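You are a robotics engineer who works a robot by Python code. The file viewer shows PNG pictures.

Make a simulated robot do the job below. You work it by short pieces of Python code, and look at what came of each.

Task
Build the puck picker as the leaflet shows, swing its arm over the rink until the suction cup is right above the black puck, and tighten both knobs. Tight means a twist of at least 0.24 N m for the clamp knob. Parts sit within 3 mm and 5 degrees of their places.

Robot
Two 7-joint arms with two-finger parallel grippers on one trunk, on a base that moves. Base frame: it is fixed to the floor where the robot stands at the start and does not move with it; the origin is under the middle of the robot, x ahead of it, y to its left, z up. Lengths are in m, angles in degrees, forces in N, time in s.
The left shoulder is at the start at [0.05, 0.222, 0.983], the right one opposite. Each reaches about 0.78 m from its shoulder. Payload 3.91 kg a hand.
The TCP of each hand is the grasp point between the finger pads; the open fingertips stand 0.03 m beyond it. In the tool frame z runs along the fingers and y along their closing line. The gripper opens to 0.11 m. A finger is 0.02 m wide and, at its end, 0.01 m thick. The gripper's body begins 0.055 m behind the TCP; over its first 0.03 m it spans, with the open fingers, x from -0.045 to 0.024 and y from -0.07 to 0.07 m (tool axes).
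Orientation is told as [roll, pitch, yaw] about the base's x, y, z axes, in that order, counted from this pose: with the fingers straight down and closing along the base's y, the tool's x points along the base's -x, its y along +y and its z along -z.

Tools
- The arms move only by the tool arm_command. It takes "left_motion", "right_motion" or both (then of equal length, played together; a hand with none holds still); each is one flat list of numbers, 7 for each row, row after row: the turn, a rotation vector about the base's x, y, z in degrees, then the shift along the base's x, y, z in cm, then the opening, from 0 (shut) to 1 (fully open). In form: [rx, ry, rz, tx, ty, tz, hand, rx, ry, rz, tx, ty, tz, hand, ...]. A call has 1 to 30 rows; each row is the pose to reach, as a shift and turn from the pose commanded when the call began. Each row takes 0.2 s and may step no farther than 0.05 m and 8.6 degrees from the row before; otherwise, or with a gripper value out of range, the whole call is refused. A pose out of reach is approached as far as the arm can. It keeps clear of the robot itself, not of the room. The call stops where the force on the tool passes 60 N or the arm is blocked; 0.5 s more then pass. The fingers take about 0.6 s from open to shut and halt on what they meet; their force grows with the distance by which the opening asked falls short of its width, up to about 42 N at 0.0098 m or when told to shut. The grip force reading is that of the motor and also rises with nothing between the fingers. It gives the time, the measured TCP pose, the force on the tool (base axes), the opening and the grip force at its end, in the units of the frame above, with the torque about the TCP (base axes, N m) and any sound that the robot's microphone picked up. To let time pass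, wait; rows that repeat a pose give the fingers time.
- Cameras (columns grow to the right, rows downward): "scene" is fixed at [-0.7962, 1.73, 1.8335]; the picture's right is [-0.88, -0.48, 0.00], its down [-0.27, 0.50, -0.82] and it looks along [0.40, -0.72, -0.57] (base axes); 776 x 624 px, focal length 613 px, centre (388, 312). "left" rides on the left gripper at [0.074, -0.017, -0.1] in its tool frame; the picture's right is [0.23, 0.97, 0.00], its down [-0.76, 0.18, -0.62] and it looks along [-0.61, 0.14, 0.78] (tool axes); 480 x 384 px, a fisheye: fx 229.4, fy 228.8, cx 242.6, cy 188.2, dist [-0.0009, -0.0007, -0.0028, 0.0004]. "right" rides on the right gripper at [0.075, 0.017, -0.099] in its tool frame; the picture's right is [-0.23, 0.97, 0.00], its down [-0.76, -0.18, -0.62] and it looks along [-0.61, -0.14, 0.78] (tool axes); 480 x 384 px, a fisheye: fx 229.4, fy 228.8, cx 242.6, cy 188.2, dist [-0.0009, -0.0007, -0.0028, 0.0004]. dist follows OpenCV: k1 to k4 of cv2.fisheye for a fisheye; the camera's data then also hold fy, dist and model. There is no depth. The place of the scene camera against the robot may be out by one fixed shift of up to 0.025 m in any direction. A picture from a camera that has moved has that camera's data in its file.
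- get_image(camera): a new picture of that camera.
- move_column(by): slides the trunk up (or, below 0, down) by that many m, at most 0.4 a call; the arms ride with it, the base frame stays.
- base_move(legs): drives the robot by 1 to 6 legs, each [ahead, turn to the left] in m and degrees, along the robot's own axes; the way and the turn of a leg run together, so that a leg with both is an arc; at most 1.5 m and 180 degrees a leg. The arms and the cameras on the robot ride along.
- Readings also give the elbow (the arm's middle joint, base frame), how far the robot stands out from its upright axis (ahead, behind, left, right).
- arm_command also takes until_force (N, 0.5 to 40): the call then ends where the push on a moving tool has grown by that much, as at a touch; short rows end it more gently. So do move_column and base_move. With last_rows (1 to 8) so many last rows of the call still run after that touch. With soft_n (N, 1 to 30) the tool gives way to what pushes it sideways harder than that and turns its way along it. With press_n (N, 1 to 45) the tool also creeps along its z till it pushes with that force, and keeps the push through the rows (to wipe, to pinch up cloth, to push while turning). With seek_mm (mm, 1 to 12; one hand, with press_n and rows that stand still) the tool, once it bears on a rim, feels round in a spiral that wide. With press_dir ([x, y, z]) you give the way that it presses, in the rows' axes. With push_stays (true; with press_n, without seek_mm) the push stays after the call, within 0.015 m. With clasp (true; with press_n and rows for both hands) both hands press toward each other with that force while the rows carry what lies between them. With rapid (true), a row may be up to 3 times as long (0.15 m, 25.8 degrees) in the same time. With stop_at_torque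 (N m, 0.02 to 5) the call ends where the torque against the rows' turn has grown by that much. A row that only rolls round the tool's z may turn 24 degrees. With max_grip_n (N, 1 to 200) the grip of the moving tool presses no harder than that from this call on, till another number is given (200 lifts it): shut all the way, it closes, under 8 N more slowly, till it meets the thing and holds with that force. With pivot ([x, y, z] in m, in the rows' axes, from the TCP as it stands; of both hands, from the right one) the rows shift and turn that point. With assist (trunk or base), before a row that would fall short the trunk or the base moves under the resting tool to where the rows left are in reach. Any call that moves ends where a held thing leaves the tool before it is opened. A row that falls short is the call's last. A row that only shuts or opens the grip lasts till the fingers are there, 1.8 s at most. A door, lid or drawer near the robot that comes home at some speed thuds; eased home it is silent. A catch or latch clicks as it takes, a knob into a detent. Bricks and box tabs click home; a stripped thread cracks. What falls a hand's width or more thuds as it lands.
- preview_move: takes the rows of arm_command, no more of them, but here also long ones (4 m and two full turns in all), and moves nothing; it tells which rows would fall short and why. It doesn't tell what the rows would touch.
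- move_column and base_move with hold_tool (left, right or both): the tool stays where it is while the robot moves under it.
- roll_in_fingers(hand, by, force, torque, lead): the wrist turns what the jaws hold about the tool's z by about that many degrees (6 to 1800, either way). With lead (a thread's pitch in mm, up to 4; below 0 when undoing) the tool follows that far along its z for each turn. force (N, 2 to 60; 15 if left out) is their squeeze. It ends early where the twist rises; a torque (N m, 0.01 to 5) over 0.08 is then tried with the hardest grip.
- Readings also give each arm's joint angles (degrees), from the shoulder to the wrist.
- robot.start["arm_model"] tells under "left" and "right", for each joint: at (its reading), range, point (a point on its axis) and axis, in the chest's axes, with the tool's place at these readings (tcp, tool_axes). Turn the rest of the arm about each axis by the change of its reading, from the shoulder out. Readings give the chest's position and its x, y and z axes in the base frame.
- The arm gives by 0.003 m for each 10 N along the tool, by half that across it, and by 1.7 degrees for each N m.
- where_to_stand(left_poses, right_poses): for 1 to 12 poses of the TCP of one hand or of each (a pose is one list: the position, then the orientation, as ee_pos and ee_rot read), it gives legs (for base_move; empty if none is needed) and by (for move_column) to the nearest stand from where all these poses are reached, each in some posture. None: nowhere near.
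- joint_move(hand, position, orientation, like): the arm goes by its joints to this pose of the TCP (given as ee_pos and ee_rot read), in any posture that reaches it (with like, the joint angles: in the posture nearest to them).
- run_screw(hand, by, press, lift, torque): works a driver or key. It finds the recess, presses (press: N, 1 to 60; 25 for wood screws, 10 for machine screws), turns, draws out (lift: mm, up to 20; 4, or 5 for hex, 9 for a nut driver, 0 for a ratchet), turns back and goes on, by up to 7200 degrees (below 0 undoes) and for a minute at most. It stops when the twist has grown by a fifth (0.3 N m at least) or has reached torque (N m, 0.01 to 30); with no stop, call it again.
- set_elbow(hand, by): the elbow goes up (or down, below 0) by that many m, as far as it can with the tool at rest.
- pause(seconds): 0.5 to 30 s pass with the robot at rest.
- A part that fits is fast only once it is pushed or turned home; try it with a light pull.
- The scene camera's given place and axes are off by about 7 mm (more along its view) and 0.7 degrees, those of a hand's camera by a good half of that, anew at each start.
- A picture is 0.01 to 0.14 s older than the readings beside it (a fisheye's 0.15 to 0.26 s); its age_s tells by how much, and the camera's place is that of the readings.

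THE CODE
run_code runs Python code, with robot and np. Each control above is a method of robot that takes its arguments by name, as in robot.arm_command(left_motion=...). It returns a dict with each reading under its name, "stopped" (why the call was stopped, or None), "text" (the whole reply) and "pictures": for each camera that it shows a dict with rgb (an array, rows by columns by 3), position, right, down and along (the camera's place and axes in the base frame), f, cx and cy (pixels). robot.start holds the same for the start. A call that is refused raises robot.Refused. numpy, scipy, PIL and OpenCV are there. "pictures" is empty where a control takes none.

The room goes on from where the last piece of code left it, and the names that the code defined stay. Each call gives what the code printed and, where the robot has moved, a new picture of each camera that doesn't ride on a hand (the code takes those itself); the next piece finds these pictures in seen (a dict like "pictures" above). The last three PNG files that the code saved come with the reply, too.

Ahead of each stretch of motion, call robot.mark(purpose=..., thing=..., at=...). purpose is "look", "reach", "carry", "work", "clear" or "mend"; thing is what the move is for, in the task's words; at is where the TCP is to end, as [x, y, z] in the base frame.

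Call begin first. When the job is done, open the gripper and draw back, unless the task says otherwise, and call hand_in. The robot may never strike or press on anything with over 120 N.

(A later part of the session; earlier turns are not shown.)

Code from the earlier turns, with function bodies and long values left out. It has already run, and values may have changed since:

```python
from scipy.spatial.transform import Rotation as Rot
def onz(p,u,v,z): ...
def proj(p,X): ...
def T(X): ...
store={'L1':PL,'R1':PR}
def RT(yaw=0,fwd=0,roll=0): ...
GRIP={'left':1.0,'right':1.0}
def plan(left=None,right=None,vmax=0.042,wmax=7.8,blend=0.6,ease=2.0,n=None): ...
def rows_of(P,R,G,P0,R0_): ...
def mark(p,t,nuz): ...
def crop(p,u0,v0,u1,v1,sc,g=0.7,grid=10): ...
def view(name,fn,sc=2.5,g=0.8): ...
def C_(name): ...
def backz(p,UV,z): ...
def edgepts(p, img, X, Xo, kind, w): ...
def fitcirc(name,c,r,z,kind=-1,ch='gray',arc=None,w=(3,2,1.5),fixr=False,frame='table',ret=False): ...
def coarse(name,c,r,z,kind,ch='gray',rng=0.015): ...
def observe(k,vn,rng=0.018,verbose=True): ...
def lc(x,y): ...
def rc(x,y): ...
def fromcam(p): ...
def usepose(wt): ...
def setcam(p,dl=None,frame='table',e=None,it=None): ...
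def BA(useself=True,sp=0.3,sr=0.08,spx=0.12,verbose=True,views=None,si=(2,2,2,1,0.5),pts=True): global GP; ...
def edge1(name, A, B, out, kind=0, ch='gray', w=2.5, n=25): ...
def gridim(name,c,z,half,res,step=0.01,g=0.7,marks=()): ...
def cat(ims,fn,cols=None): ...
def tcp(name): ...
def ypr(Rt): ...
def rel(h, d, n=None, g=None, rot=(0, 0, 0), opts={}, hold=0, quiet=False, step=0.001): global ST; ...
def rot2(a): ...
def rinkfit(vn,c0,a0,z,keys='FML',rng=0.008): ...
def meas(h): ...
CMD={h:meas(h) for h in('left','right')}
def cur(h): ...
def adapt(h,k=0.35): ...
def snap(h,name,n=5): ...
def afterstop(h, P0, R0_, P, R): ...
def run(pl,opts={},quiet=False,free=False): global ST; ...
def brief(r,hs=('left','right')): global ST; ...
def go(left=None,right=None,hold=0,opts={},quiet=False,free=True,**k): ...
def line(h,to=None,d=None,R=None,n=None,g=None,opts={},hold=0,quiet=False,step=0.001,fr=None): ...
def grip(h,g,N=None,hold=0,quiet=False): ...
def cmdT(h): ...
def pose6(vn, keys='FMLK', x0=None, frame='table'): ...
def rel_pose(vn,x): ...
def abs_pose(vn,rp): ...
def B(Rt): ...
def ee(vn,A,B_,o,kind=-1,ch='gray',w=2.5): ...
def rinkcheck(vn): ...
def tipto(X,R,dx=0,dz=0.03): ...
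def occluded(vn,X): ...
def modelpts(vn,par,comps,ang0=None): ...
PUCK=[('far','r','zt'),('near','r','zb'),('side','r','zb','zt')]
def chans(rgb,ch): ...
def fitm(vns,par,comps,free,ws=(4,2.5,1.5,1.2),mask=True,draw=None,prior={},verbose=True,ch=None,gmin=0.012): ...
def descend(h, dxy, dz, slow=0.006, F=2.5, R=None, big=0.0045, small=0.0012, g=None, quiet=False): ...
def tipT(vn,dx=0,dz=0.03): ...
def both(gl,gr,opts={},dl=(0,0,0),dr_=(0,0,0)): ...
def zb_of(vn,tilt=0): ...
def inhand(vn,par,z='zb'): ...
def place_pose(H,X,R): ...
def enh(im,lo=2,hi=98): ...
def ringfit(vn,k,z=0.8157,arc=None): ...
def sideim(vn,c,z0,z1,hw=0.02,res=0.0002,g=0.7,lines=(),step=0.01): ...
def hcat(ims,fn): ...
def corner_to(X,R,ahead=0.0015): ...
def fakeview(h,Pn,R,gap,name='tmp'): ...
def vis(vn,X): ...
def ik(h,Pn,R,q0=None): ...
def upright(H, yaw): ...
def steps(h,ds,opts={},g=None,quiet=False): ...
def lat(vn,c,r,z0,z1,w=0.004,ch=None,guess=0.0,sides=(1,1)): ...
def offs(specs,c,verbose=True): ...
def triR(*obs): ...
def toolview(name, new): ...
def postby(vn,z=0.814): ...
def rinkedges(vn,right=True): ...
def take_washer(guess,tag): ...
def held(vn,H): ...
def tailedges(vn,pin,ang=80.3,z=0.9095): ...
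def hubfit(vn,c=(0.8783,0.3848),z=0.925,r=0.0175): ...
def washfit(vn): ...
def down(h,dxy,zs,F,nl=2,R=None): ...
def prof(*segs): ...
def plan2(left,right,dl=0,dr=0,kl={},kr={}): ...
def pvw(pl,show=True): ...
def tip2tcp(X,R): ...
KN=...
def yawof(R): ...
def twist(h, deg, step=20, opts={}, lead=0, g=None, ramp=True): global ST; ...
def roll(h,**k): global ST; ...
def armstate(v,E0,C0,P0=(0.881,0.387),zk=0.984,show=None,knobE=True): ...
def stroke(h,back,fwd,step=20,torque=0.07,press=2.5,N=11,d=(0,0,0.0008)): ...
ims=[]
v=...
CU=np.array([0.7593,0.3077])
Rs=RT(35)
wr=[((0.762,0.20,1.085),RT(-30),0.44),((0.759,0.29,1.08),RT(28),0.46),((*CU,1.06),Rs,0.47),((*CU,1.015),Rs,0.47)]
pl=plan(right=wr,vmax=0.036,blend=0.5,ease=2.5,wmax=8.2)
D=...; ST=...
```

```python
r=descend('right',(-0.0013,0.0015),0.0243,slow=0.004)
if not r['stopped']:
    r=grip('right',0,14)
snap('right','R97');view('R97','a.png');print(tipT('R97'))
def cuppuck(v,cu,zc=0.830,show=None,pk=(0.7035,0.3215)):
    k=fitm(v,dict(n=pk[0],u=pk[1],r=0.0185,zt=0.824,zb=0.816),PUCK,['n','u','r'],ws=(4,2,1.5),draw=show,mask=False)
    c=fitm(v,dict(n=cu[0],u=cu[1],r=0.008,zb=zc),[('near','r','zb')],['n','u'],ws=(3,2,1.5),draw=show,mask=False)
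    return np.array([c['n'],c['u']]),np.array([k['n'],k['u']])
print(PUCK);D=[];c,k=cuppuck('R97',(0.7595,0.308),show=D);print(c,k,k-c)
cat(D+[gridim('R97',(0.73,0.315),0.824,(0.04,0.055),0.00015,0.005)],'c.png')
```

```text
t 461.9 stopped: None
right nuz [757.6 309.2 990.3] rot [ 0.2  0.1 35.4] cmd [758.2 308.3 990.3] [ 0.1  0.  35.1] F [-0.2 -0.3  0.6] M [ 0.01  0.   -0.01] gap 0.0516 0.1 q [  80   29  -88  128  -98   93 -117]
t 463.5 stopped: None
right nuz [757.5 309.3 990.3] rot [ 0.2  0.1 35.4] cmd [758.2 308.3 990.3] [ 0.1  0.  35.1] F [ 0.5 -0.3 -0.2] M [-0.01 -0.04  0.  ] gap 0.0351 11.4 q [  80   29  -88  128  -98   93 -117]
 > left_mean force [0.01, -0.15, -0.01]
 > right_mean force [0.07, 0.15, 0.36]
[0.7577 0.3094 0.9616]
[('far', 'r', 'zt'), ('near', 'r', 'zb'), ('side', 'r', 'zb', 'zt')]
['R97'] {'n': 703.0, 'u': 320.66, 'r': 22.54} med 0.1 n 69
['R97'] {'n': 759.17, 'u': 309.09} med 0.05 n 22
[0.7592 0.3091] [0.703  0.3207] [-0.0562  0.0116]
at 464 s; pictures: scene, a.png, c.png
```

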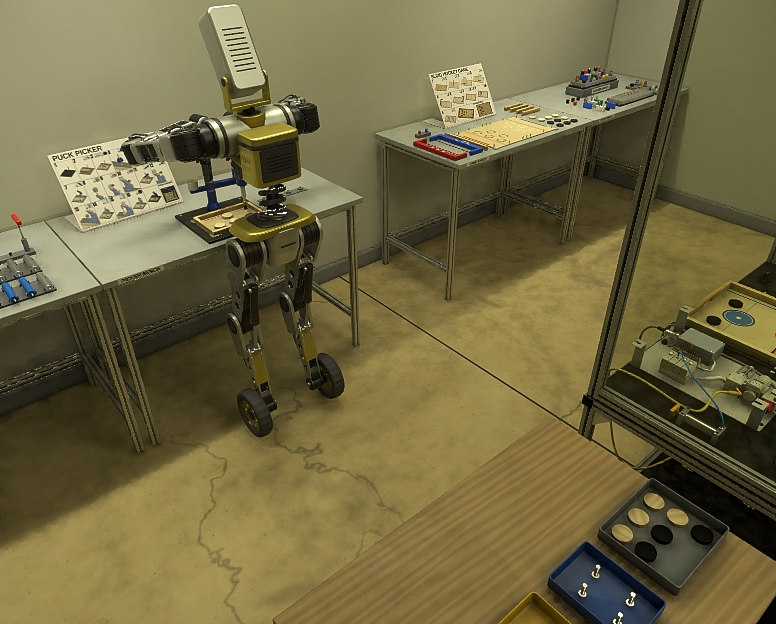

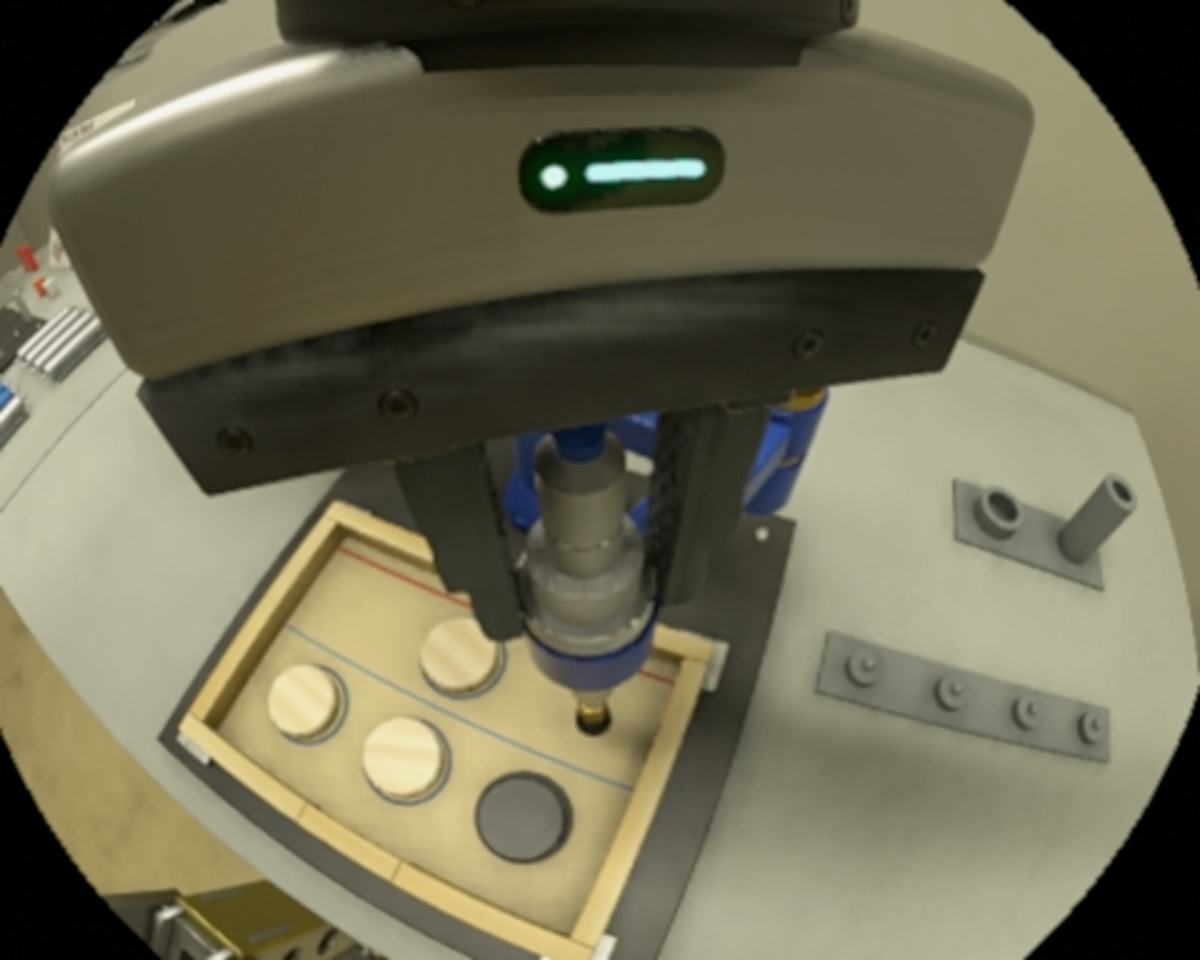

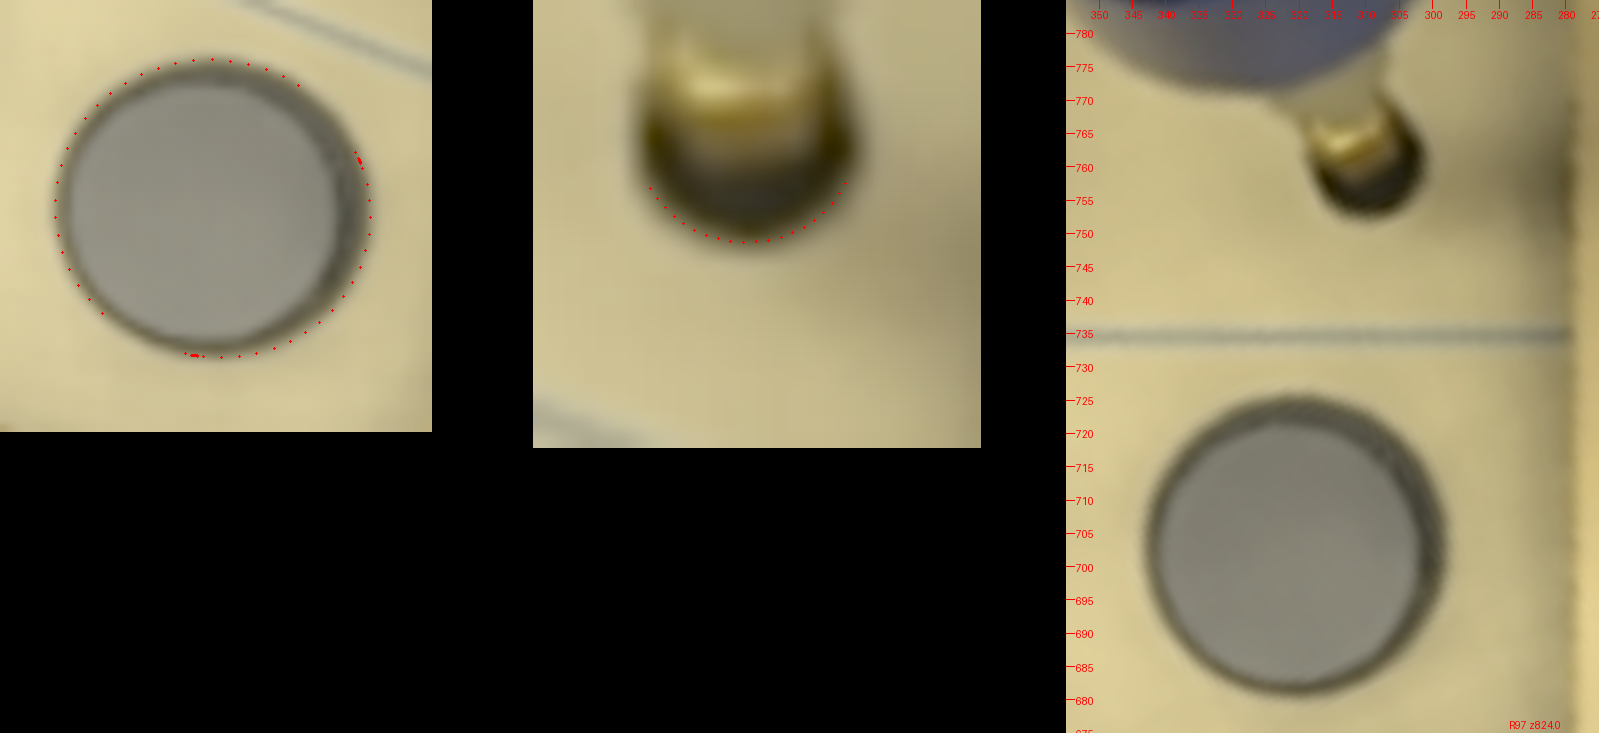

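```python
def puckK(v,show=None):
    o=fitcirc(v,(0.7025,0.3217),0.0194,0.824,-1,'gray',w=(2.5,1.5,1.2));g=fitcirc(v,(0.7035,0.3217),0.0225,0.816,1,'gray',w=(3,2,1.5))
    print(v,'puck top',(o['c']*1000).round(2),round(o['r']*1000,2),o['n'],'ring',(g['c']*1000).round(2),round(g['r']*1000,2),g['n']);return o['c'],g['c']
pk,rg=puckK('R97');puckK('R96')
d=(2*pk+rg)/3-c;print(d)
n=17;a=np.ones(n);a[[0,-1]]=0.35;a[[1,-2]]=0.7;fr=np.cumsum(a)/a.sum()
tgt=cmdT('right')+[*d,0];mark('work','picker arm, swung over the black puck',tgt)
r=line('right',d=(*d,0),n=n,fr=fr,opts=dict(until_force=8))
snap('right','R98');snap('left','L91');view('R98','a.png');view('L91','b.png')
cat([gridim('R98',(0.703,0.3215),0.824,0.03,0.0001,0.005),gridim('L91',(0.703,0.3215),0.824,0.03,0.0001,0.005)],'c.png')
```

```text
R97 puck top [701.91 321.43] 19.11 72 ring [703.32 321.77] 23.41 72
R96 puck top [701.94 321.96] 19.04 71 ring [703.26 322.33] 23.35 72
[-0.0568  0.0125]
t 467.3 stopped: None
right nuz [703.1 321.4 990.1] rot [ 0.1 -0.1 35.4] cmd [701.4 320.8 990.3] [ 0.1  0.  35.1] F [3.5 0.4 0.2] M [-0.   -0.09  0.02] gap 0.0351 12.3 q [  79   24  -89  137 -100   95 -103]
at 467 s; pictures: scene, a.png, b.png, c.png
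```

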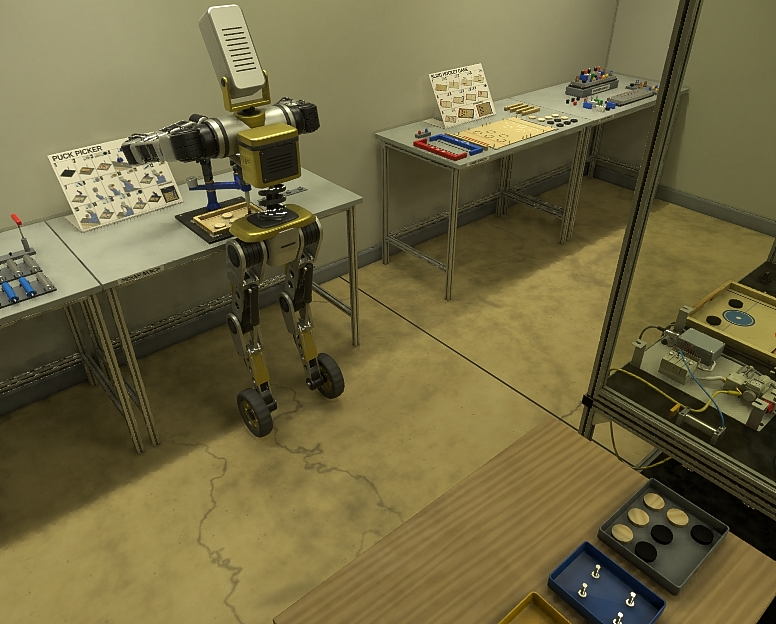

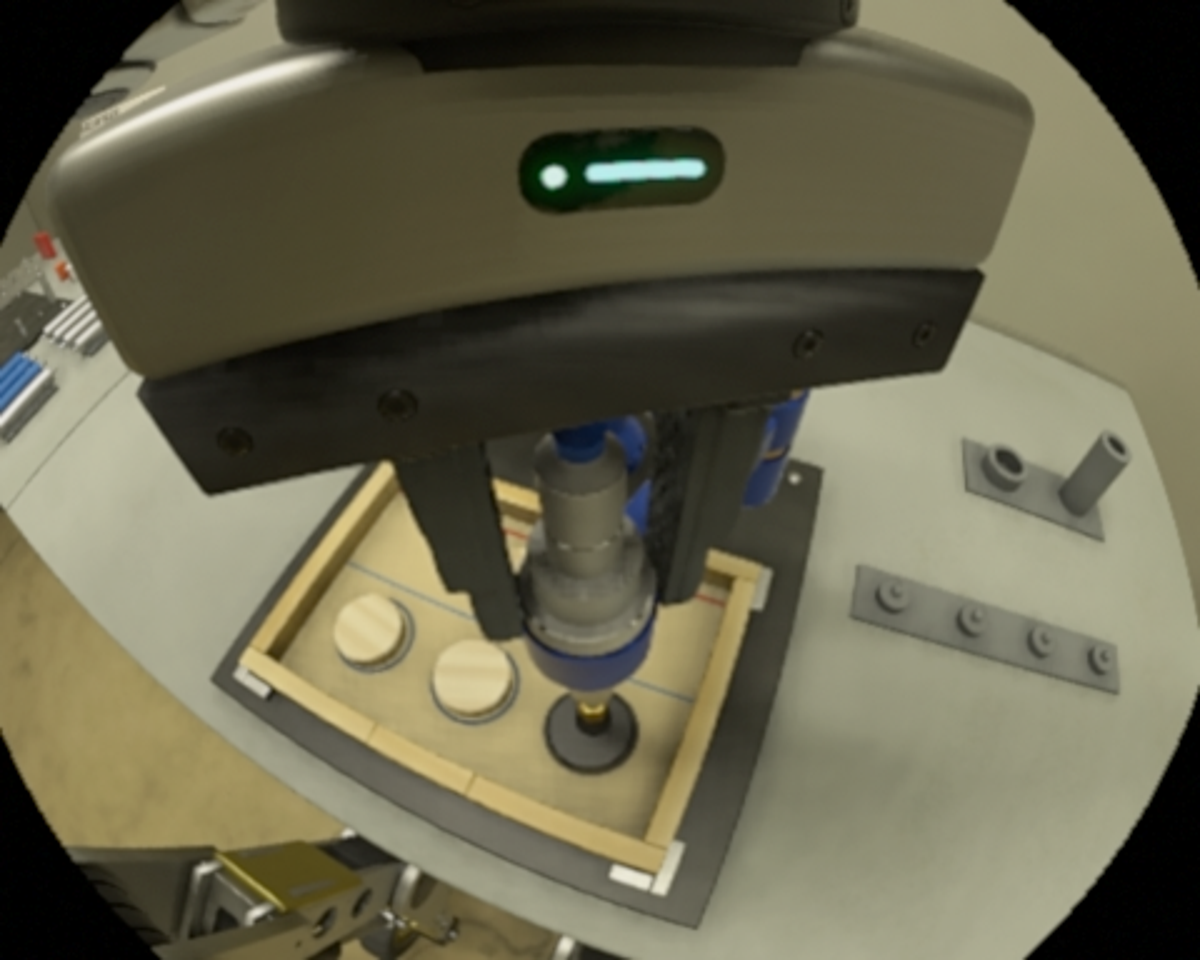

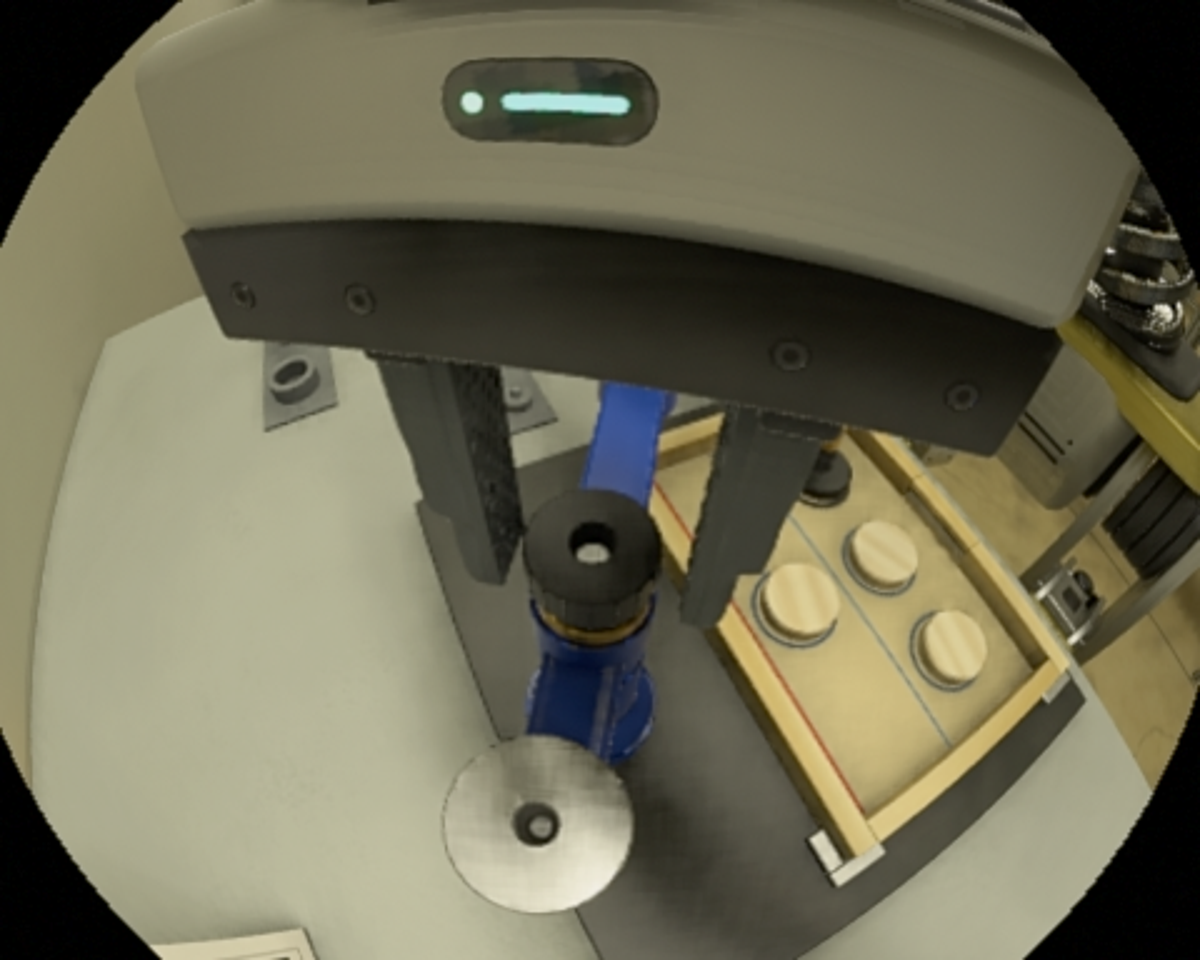

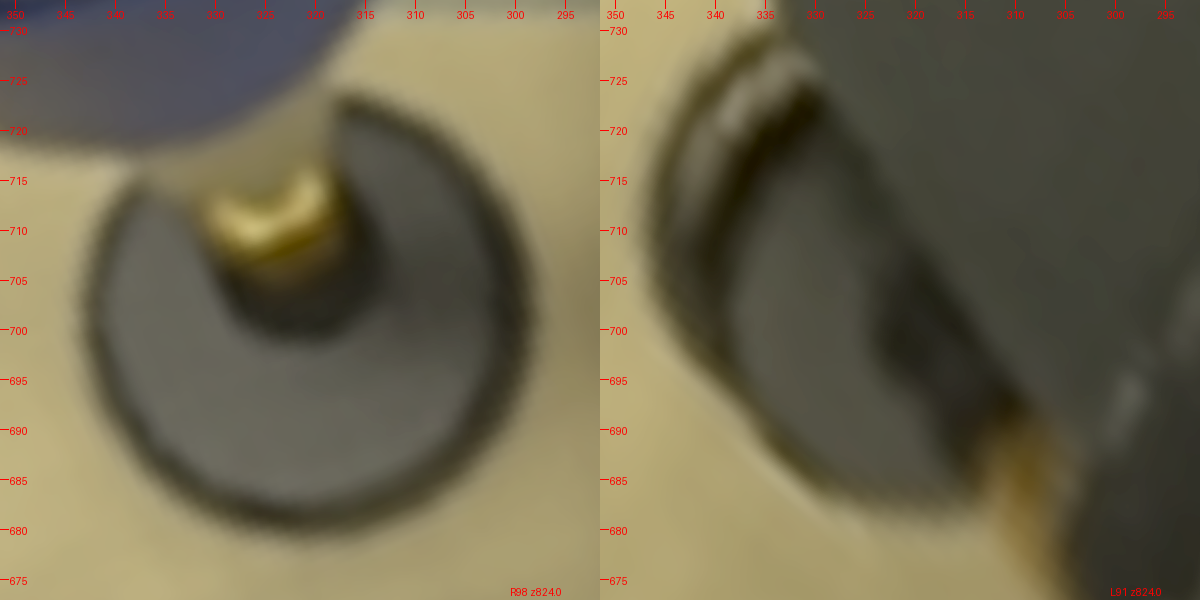

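```python
def cupoff(v,zc=0.8287,guess=(0.704,0.321),arcs=[(60,300)],show=None):
    p=C_(v)
    o=fitcirc(v,(0.702,0.3215),0.0191,0.824,-1,'gray',arc=arcs,w=(2.5,1.5,1.2),fixr=True);g=fitcirc(v,(0.7033,0.3217),0.0234,0.816,1,'gray',arc=arcs,w=(3,2,1.5),fixr=True)
    c=fitcirc(v,guess,0.008,zc,1,'gray',arc=[(110,250)],w=(3,2,1.5),fixr=True)
    print(v,'puck',(o['c']*1000).round(2),o['n'],'ring',(g['c']*1000).round(2),g['n'],'cup',(c['c']*1000).round(2),c['n'],'cup-puck',((c['c']-o['c'])*1000).round(2),'cup-ring',((c['c']-g['c'])*1000).round(2))
    if show is not None: show.append(gridim(v,(0.703,0.3215),0.824,0.03,0.00012,0.005,marks=[(*o['c'],0.0191),(*onz(p,*proj(p,[*c['c'],zc])[0],0.824)[:2],0.008)]))
    return c['c'],o['c'],g['c']
D=[];c,pk,rg=cupoff('R98',show=D)
d=(2*pk+rg)/3-c;print(d)
if np.linalg.norm(d)<0.005:
    r=line('right',d=(*(d*1.1),0),n=3,opts=dict(until_force=8))
    snap('right','R99');snap('left','L92');c,pk,rg=cupoff('R99',guess=(0.702,0.3215),show=D)
    D.append(gridim('L92',(0.703,0.3215),0.824,0.03,0.00012,0.005))
cat(D,'c.png')
```

```text
R98 puck [702.12 321.38] 61 ring [703.59 321.53] 61 cup [705.32 320.71] 35 cup-puck [ 3.2  -0.68] cup-ring [ 1.73 -0.83]
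[-0.0027  0.0007]
t 468.2 stopped: None
right nuz [697.8 321.3 989.1] rot [ 0.1 -0.1 35.3] cmd [698.4 321.6 990.3] [ 0.1  0.  35.1] F [ 2.4  0.1 -0.2] M [-0.01 -0.05  0.04] gap 0.0351 11.9 q [  79   23  -89  137 -100   95 -102]
R99 puck [700.96 318.8 ] 58 ring [702.56 319.35] 61 cup [700.27 319.71] 33 cup-puck [-0.69  0.91] cup-ring [-2.29  0.36]
at 468 s; pictures: scene, c.png
```

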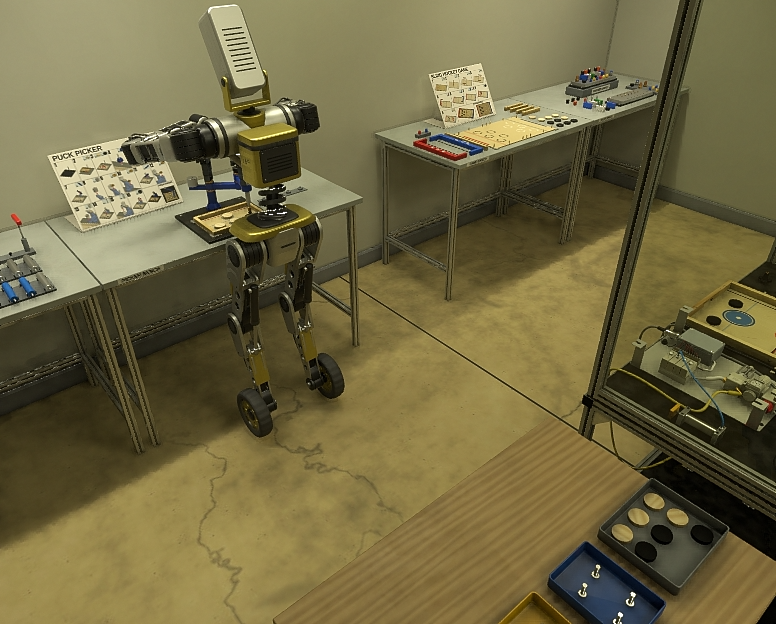

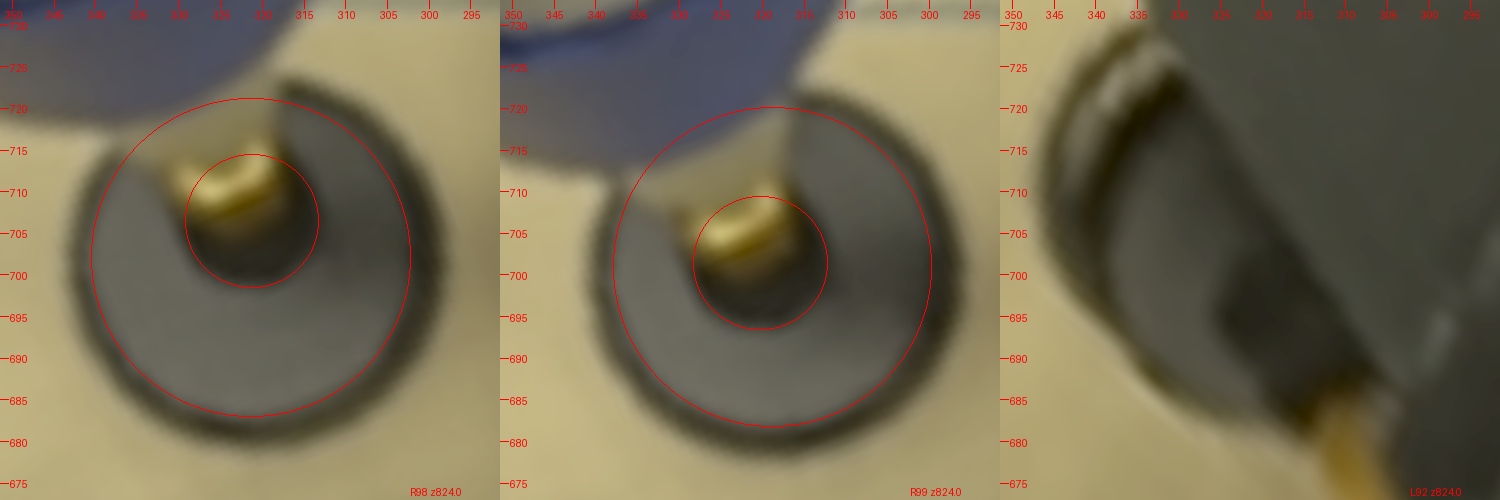

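```python
r=line('right',d=(0.0012,-0.0008,0),n=1,hold=2)
snap('right','R100');snap('left','L93');D=[];c,pk,rg=cupoff('R100',guess=(0.702,0.3212),show=D)
kq=fitm('L93',dict(n=0.881,u=0.387,r=0.0165,rh=0.0054,zt=0.952,zb=0.9385),KN,['n','u','r'],ws=(4,2,1.5),draw=D);print(tipT('L93'));inhand('L93',kq)
cat(D,'c.png')
```

```text
t 468.9 stopped: None
right nuz [697.5 321.3 989.5] rot [ 0.2  0.  35.4] cmd [699.6 320.8 990.3] [ 0.1  0.  35.1] F [-0.8 -0.3  0.2] M [0.02 0.02 0.03] gap 0.0351 12.2 q [  79   24  -89  137 -100   95 -102]
 > left_mean force [-0.04, -0.22, 0.38]
 > right_mean force [0.23, 0.25, 0.26]
R100 puck [702.1  322.41] 61 ring [703.57 322.8 ] 61 cup [699.83 322.14] 36 cup-puck [-2.27 -0.26] cup-ring [-3.74 -0.65]
['L93'] {'n': 881.2, 'u': 384.39, 'r': 17.12} med 0.41 n 107
[0.8801 0.3863 0.9392]
in hand [-0.9   2.04 30.65] axis [ 0.0047 -0.0049 -1.    ]
at 469 s; pictures: scene, c.png
```

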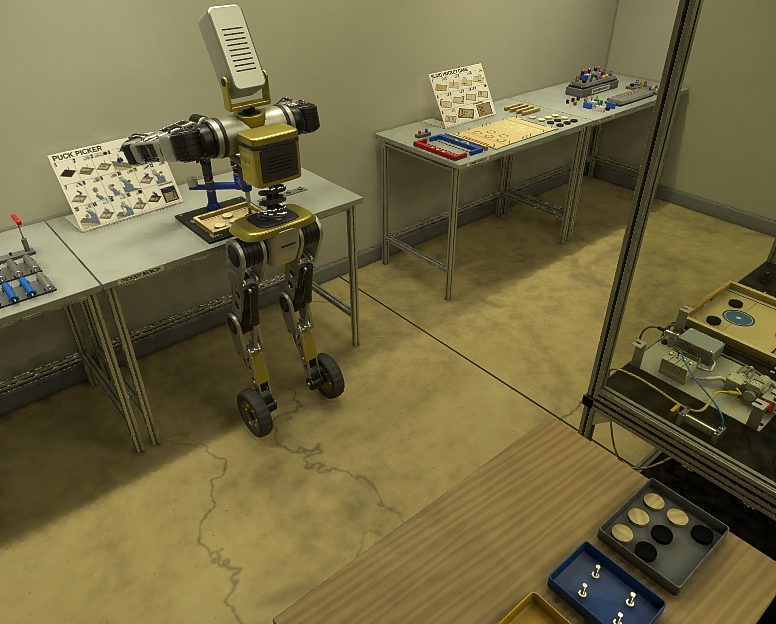

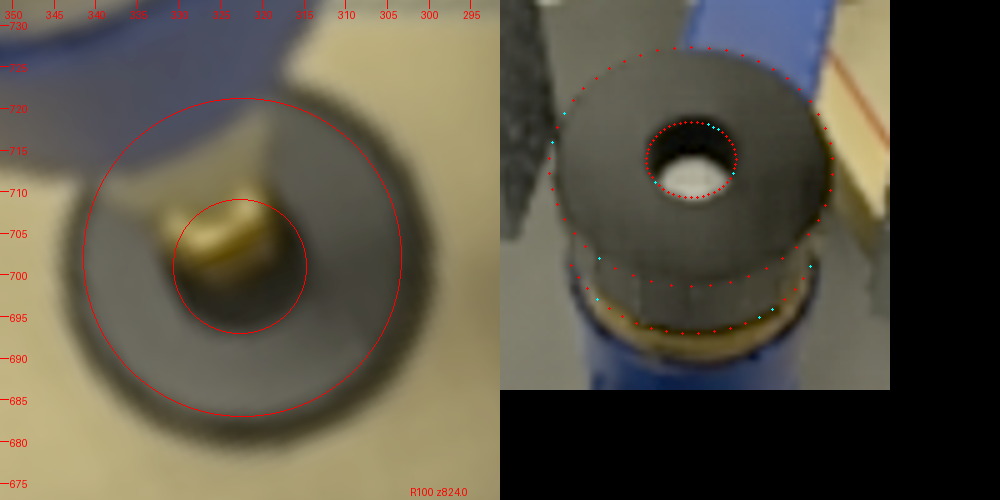

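```python
r=line('right',d=(0.0027,0.0001,0),n=3,hold=2)
snap('right','R101');D=[];c,pk,rg=cupoff('R101',guess=(0.702,0.3215),show=D)
if np.linalg.norm(c-(2*pk+rg)/3)<0.0012:
    r=grip('right',0.375);snap('right','R102');snap('left','L94');c,pk,rg=cupoff('R102',guess=(0.702,0.3215),show=D)
    D.append(gridim('L94',(0.703,0.3215),0.824,0.03,0.00012,0.005))
cat(D,'c.png')
```

```text
t 470.0 stopped: None
right nuz [702.1 319.9 990.2] rot [ 0.4  0.  35.4] cmd [702.3 320.9 990.3] [ 0.1  0.  35.1] F [-2.1  0.5  1. ] M [ 0.02  0.11 -0.01] gap 0.0351 12.1 q [  79   24  -89  137  -99   95 -104]
 > left_mean force [-0.09, 0.06, -0.3]
 > right_mean force [-2.3, 0.26, 0.61]
R101 puck [702.49 321.12] 57 ring [704.01 321.31] 61 cup [702.9  319.86] 36 cup-puck [ 0.41 -1.26] cup-ring [-1.11 -1.45]
at 470 s; pictures: scene, c.png
```

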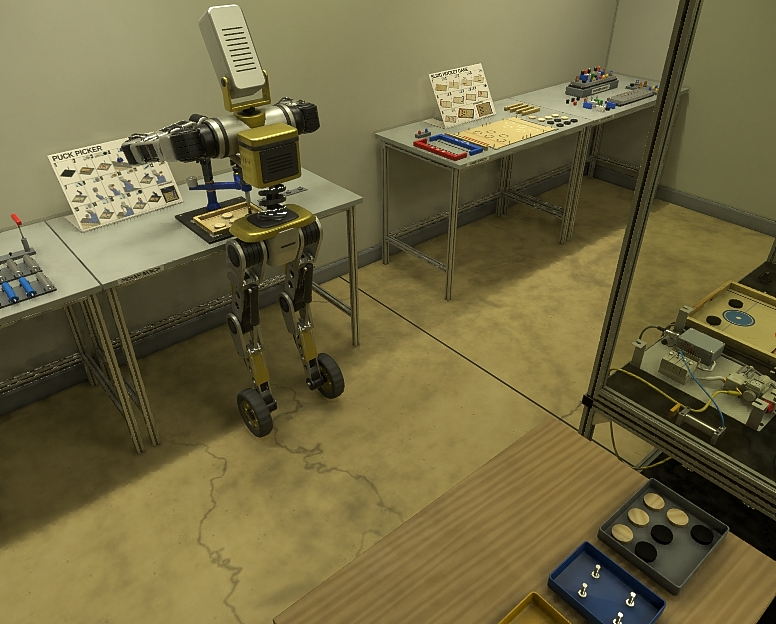

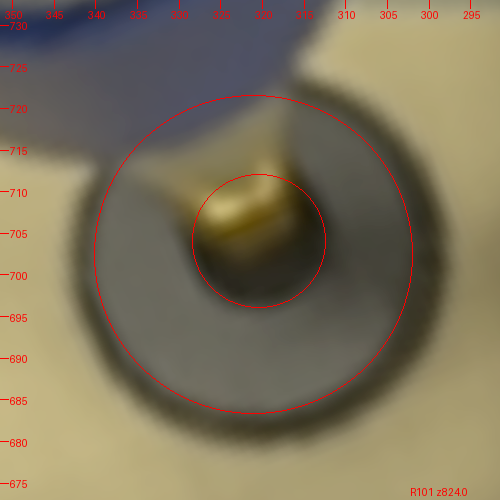

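```python
r=line('right',d=(-0.0004,0.0011,0),n=2,hold=1)
snap('right','R102');D=[];c,pk,rg=cupoff('R102',guess=(0.703,0.3215),show=D)
if np.linalg.norm(c-(2*pk+rg)/3)<0.0016:
    r=grip('right',0.375);snap('right','R103');snap('left','L94');c,pk,rg=cupoff('R103',guess=(0.703,0.3215),show=D)
    D.append(gridim('L94',(0.703,0.3215),0.824,0.03,0.00012,0.005))
cat(D,'c.png')
```

```text
t 470.7 stopped: None
right nuz [700.  320.5 989.9] rot [ 0.3  0.  35.3] cmd [701.9 322.  990.3] [ 0.1  0.  35.1] F [-0.3 -0.9 -0.5] M [-0.01  0.04 -0.02] gap 0.0351 11.7 q [  79   24  -89  136 -100   95 -103]
R102 puck [702.19 320.91] 54 ring [703.8  321.32] 61 cup [703.26 320.92] 35 cup-puck [1.06 0.01] cup-ring [-0.54 -0.4 ]
t 471.3 stopped: None
right nuz [700.1 320.5 989.9] rot [ 0.3 -0.1 35.3] cmd [701.9 322.  990.3] [ 0.1  0.  35.1] F [0.1 0.6 0.4] M [ 0.01  0.01 -0.04] gap 0.0411 0.0 q [  79   24  -89  136 -100   95 -103]
 > left_mean force [0.17, -0.02, -0.12]
 > right_mean force [-0.16, 0.04, -0.16]
R103 puck [702.2  320.84] 59 ring [703.83 321.16] 61 cup [703.18 320.97] 36 cup-puck [0.99 0.13] cup-ring [-0.65 -0.19]
at 471 s; pictures: scene, c.png
```

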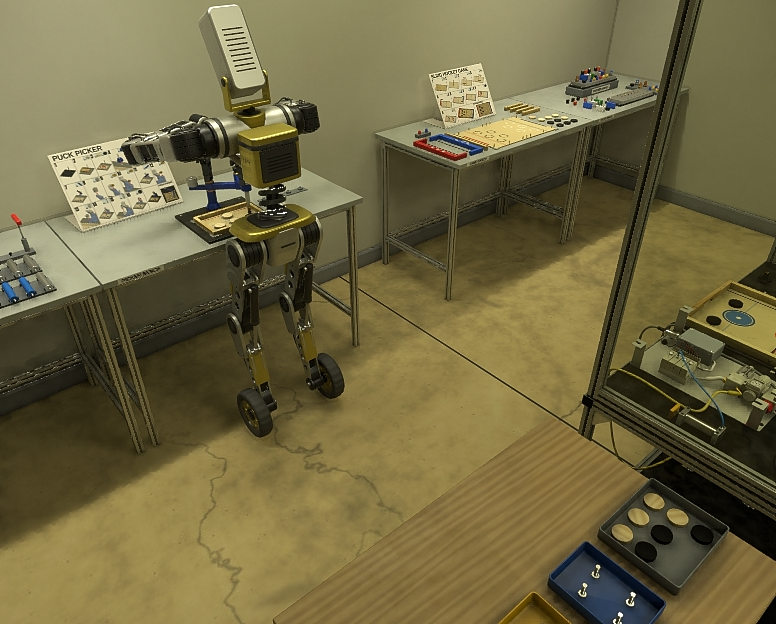

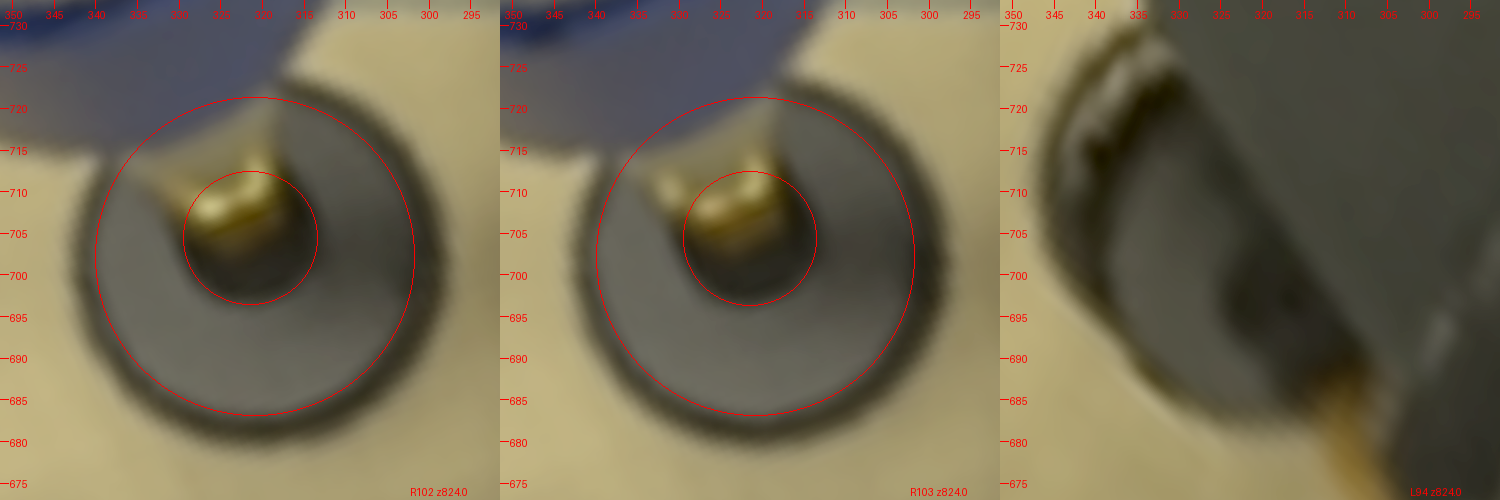

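```python
mark('work','tighten the knob on the post',cmdT('left')+[0.0017,-0.0013,0])
r=line('left',d=(0.0017,-0.0013,0.0),n=1,g=0,opts=dict(max_grip_n=35),quiet=True)
if r['left_finger_force']<25: r=grip('left',0,35,quiet=True)
brief(r,['left'])
if np.linalg.norm(r['left_force'])<6:
    r=twist('left',90,step=3,opts=dict(stop_at_torque=0.36),ramp=False)
    print([l for l in r['text'].split('\n') if not l.startswith(('left_','right_','chest','stands'))])
snap('right','R104');snap('left','L95');D=[];c,pk,rg=cupoff('R104',guess=(0.703,0.3215),show=D)
cat(D+[crop(store['L95'],200,90,285,200,5,0.45,0).rotate(180)],'c.png')
```

```text
t 472.1 stopped: None
left nuz [881.2 388.1 969.7] rot [  -0.3    0.3 -127.7] cmd [881.4 384.4 967.8] [  -0.1   -0.  -127.8] F [-4.3  2.9  1.2] M [0.   0.05 0.01] gap 0.0324 32.4 q [  74   17  -81   95 -105   96  129]
t 478.5 stopped: None
left nuz [881.  388.1 969.4] rot [ -0.3  -0.1 143.3] cmd [881.4 384.4 967.8] [  0.   -0.1 142.2] F [-5.2  2.4  2.9] M [ 0.02 -0.07  0.29] gap 0.0325 31.8 q [  78   17  -87   96 -101   91   41]
turned 90 dz mm -0.3
['time_s: 478.5', "left joints allow a turn about the tool's z of: [210.0, -140.0]", 'trunk travel left (down, up): [-0.455, 0.027]', 'robot x, y, heading: [0.5675, 0.1866, -20.6]']
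R104 puck [701.92 320.84] 54 ring [703.55 321.18] 61 cup [701.47 324.77] 36 cup-puck [-0.44  3.92] cup-ring [-2.08  3.59]
at 478 s; pictures: scene, c.png
```

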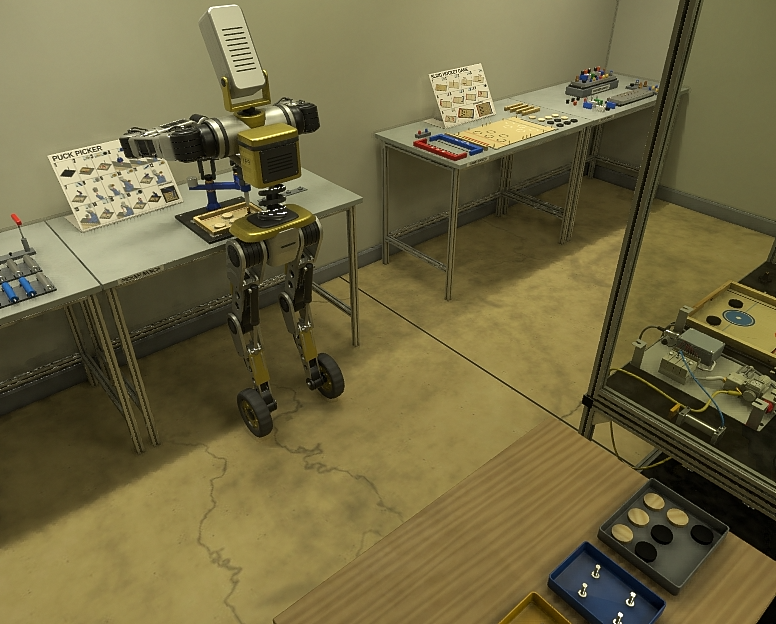

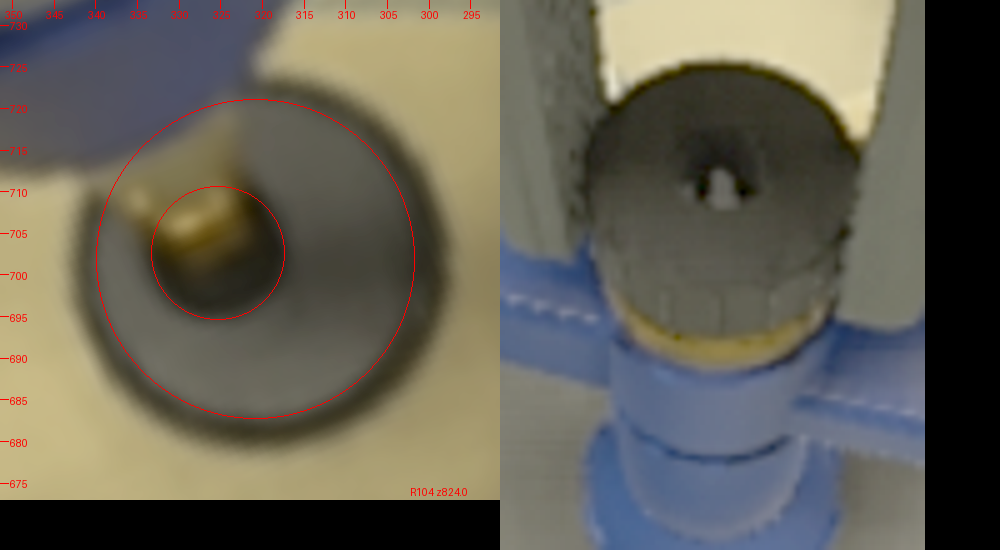

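```python
print(T(np.array(ST['right_force'])),T(np.array(ST['right_moment'])))
cat([crop(store[v],195,75,295,215,7,0.55,0).rotate(180) for v in('R103','R104')],'c.png');view('L95','a.png')
```

```text
[-1.2642 -0.0434  0.    ] [0.0013 0.0538 0.05  ]
at 478 s; pictures: c.png, a.png
```

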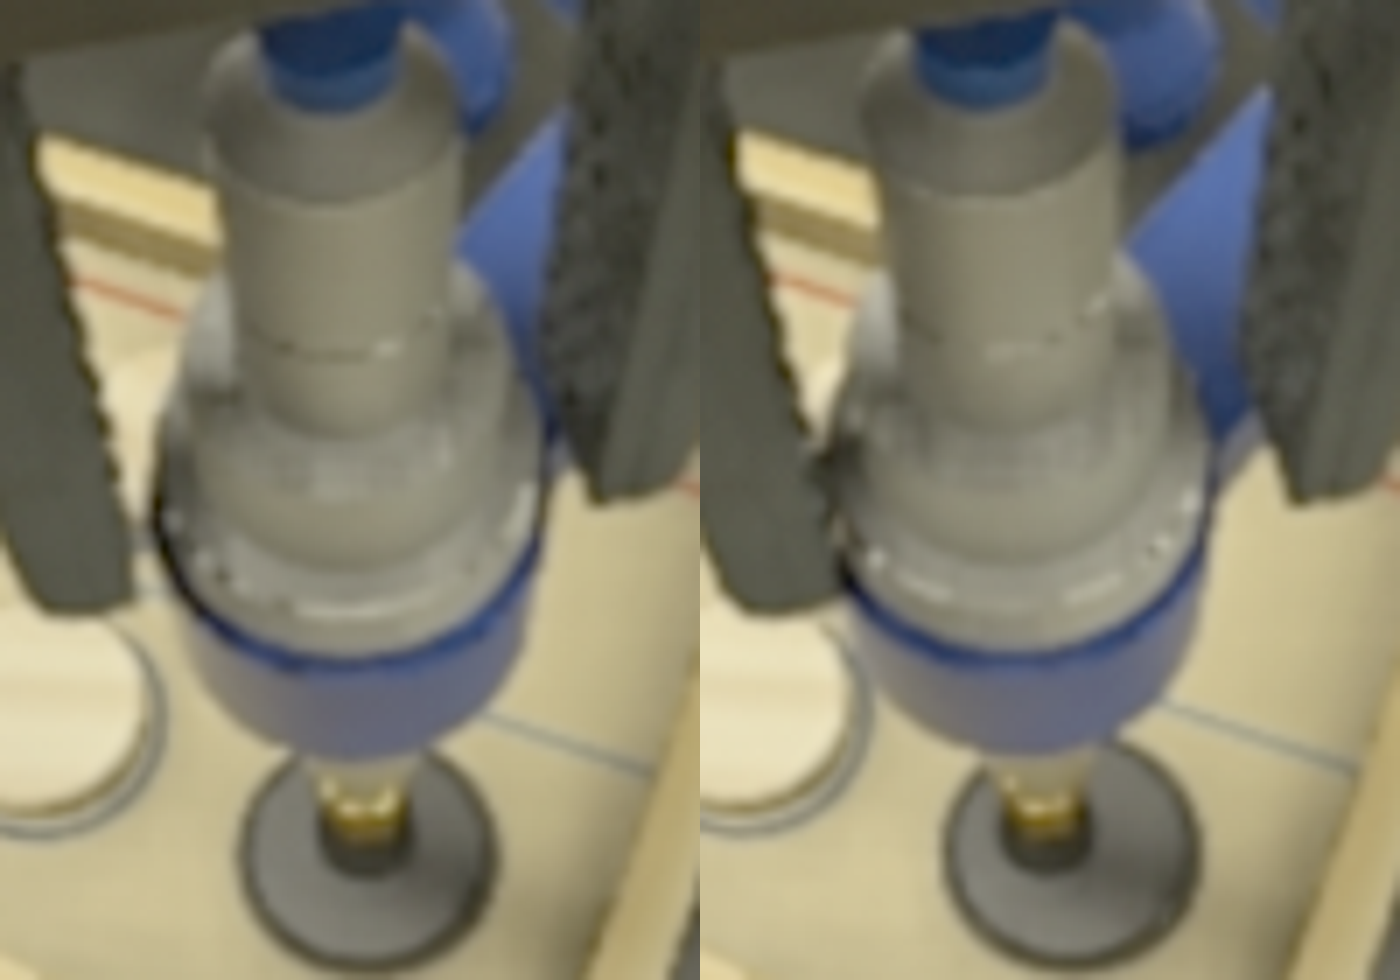

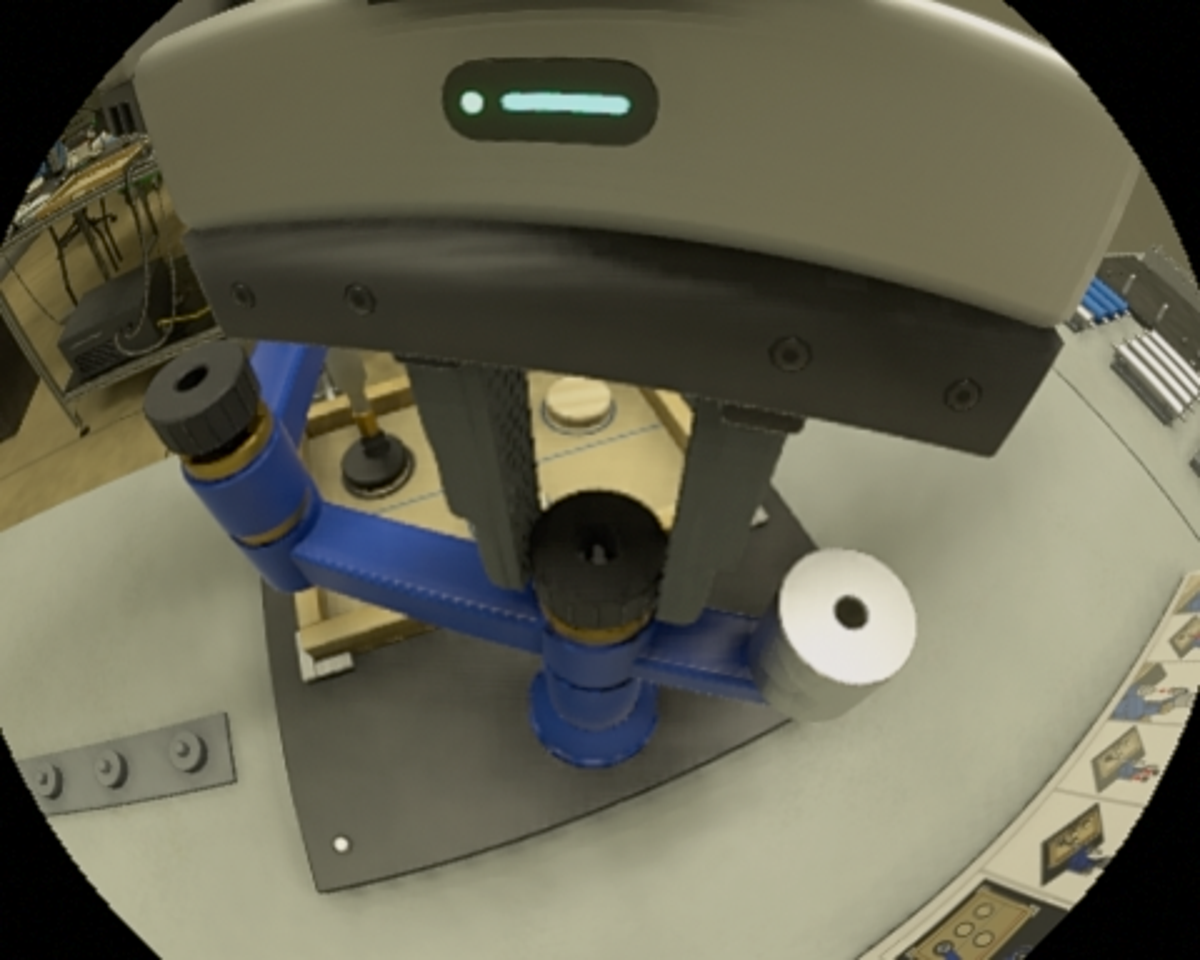

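```python
mark('mend','slacken the post knob and re-centre the cup',cmdT('left'))
r=line('left',d=(-0.0006,0.0003,0.0004),n=1,quiet=True)
r=twist('left',-80,step=10)
snap('right','R105');D=[];c,pk,rg=cupoff('R105',guess=(0.702,0.3225),show=D)
r=grip('right',0,20)
snap('right','R106');c,pk,rg=cupoff('R106',guess=(0.703,0.3215),show=D)
cat(D,'c.png')
for hd_,t in((260,50),(255,50),(265,50),(250,50)):
    R_=RT(hd_,t);print(hd_,t,ik('left',tip2tcp((0.7075,0.347,0.935),R_),R_,[70,40,-90,130,-90,80,150]))
```

```text
t 481.1 stopped: None
left nuz [882.8 387.8 969.3] rot [  -0.1    0.2 -137.6] cmd [880.8 384.7 968.2] [  -0.1   -0.  -137.8] F [1.9 3.2 0.1] M [-0.06  0.02 -0.13] gap 0.0318 27.9 q [  74   17  -81   96 -105   96  119]
turned -80 dz mm -0.1
R105 puck [702.85 322.18] 58 ring [704.52 322.51] 61 cup [703.16 323.54] 36 cup-puck [0.31 1.37] cup-ring [-1.36  1.04]
t 482.2 stopped: None
right nuz [702.3 321.9 991.1] rot [ 0.  -0.1 35.3] cmd [701.9 322.  990.3] [ 0.1  0.  35.1] F [0.1 0.5 0.1] M [ 0.01  0.   -0.01] gap 0.035 21.0 q [  79   24  -89  136 -100   95 -103]
 > left_mean force [3.08, 2.73, 0.16]
 > right_mean force [-0.35, -0.04, 0.1]
R106 puck [701.08 320.83] 54 ring [702.63 321.15] 61 cup [701.89 322.94] 36 cup-puck [0.81 2.12] cup-ring [-0.74  1.8 ]
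260 50 (array([  58.,   47.,  -90.,  133., -106.,   40.,  159.]), np.float64(0.0))
255 50 (array([ 60.,  46., -90., 130., -97.,  41., 149.]), np.float64(0.0))
265 50 (array([  56.,   48.,  -90.,  135., -115.,   39.,  169.]), np.float64(0.0))
250 50 (array([ 61.,  44., -90., 127., -89.,  44., 140.]), np.float64(0.0))
at 482 s; pictures: scene, c.png
```

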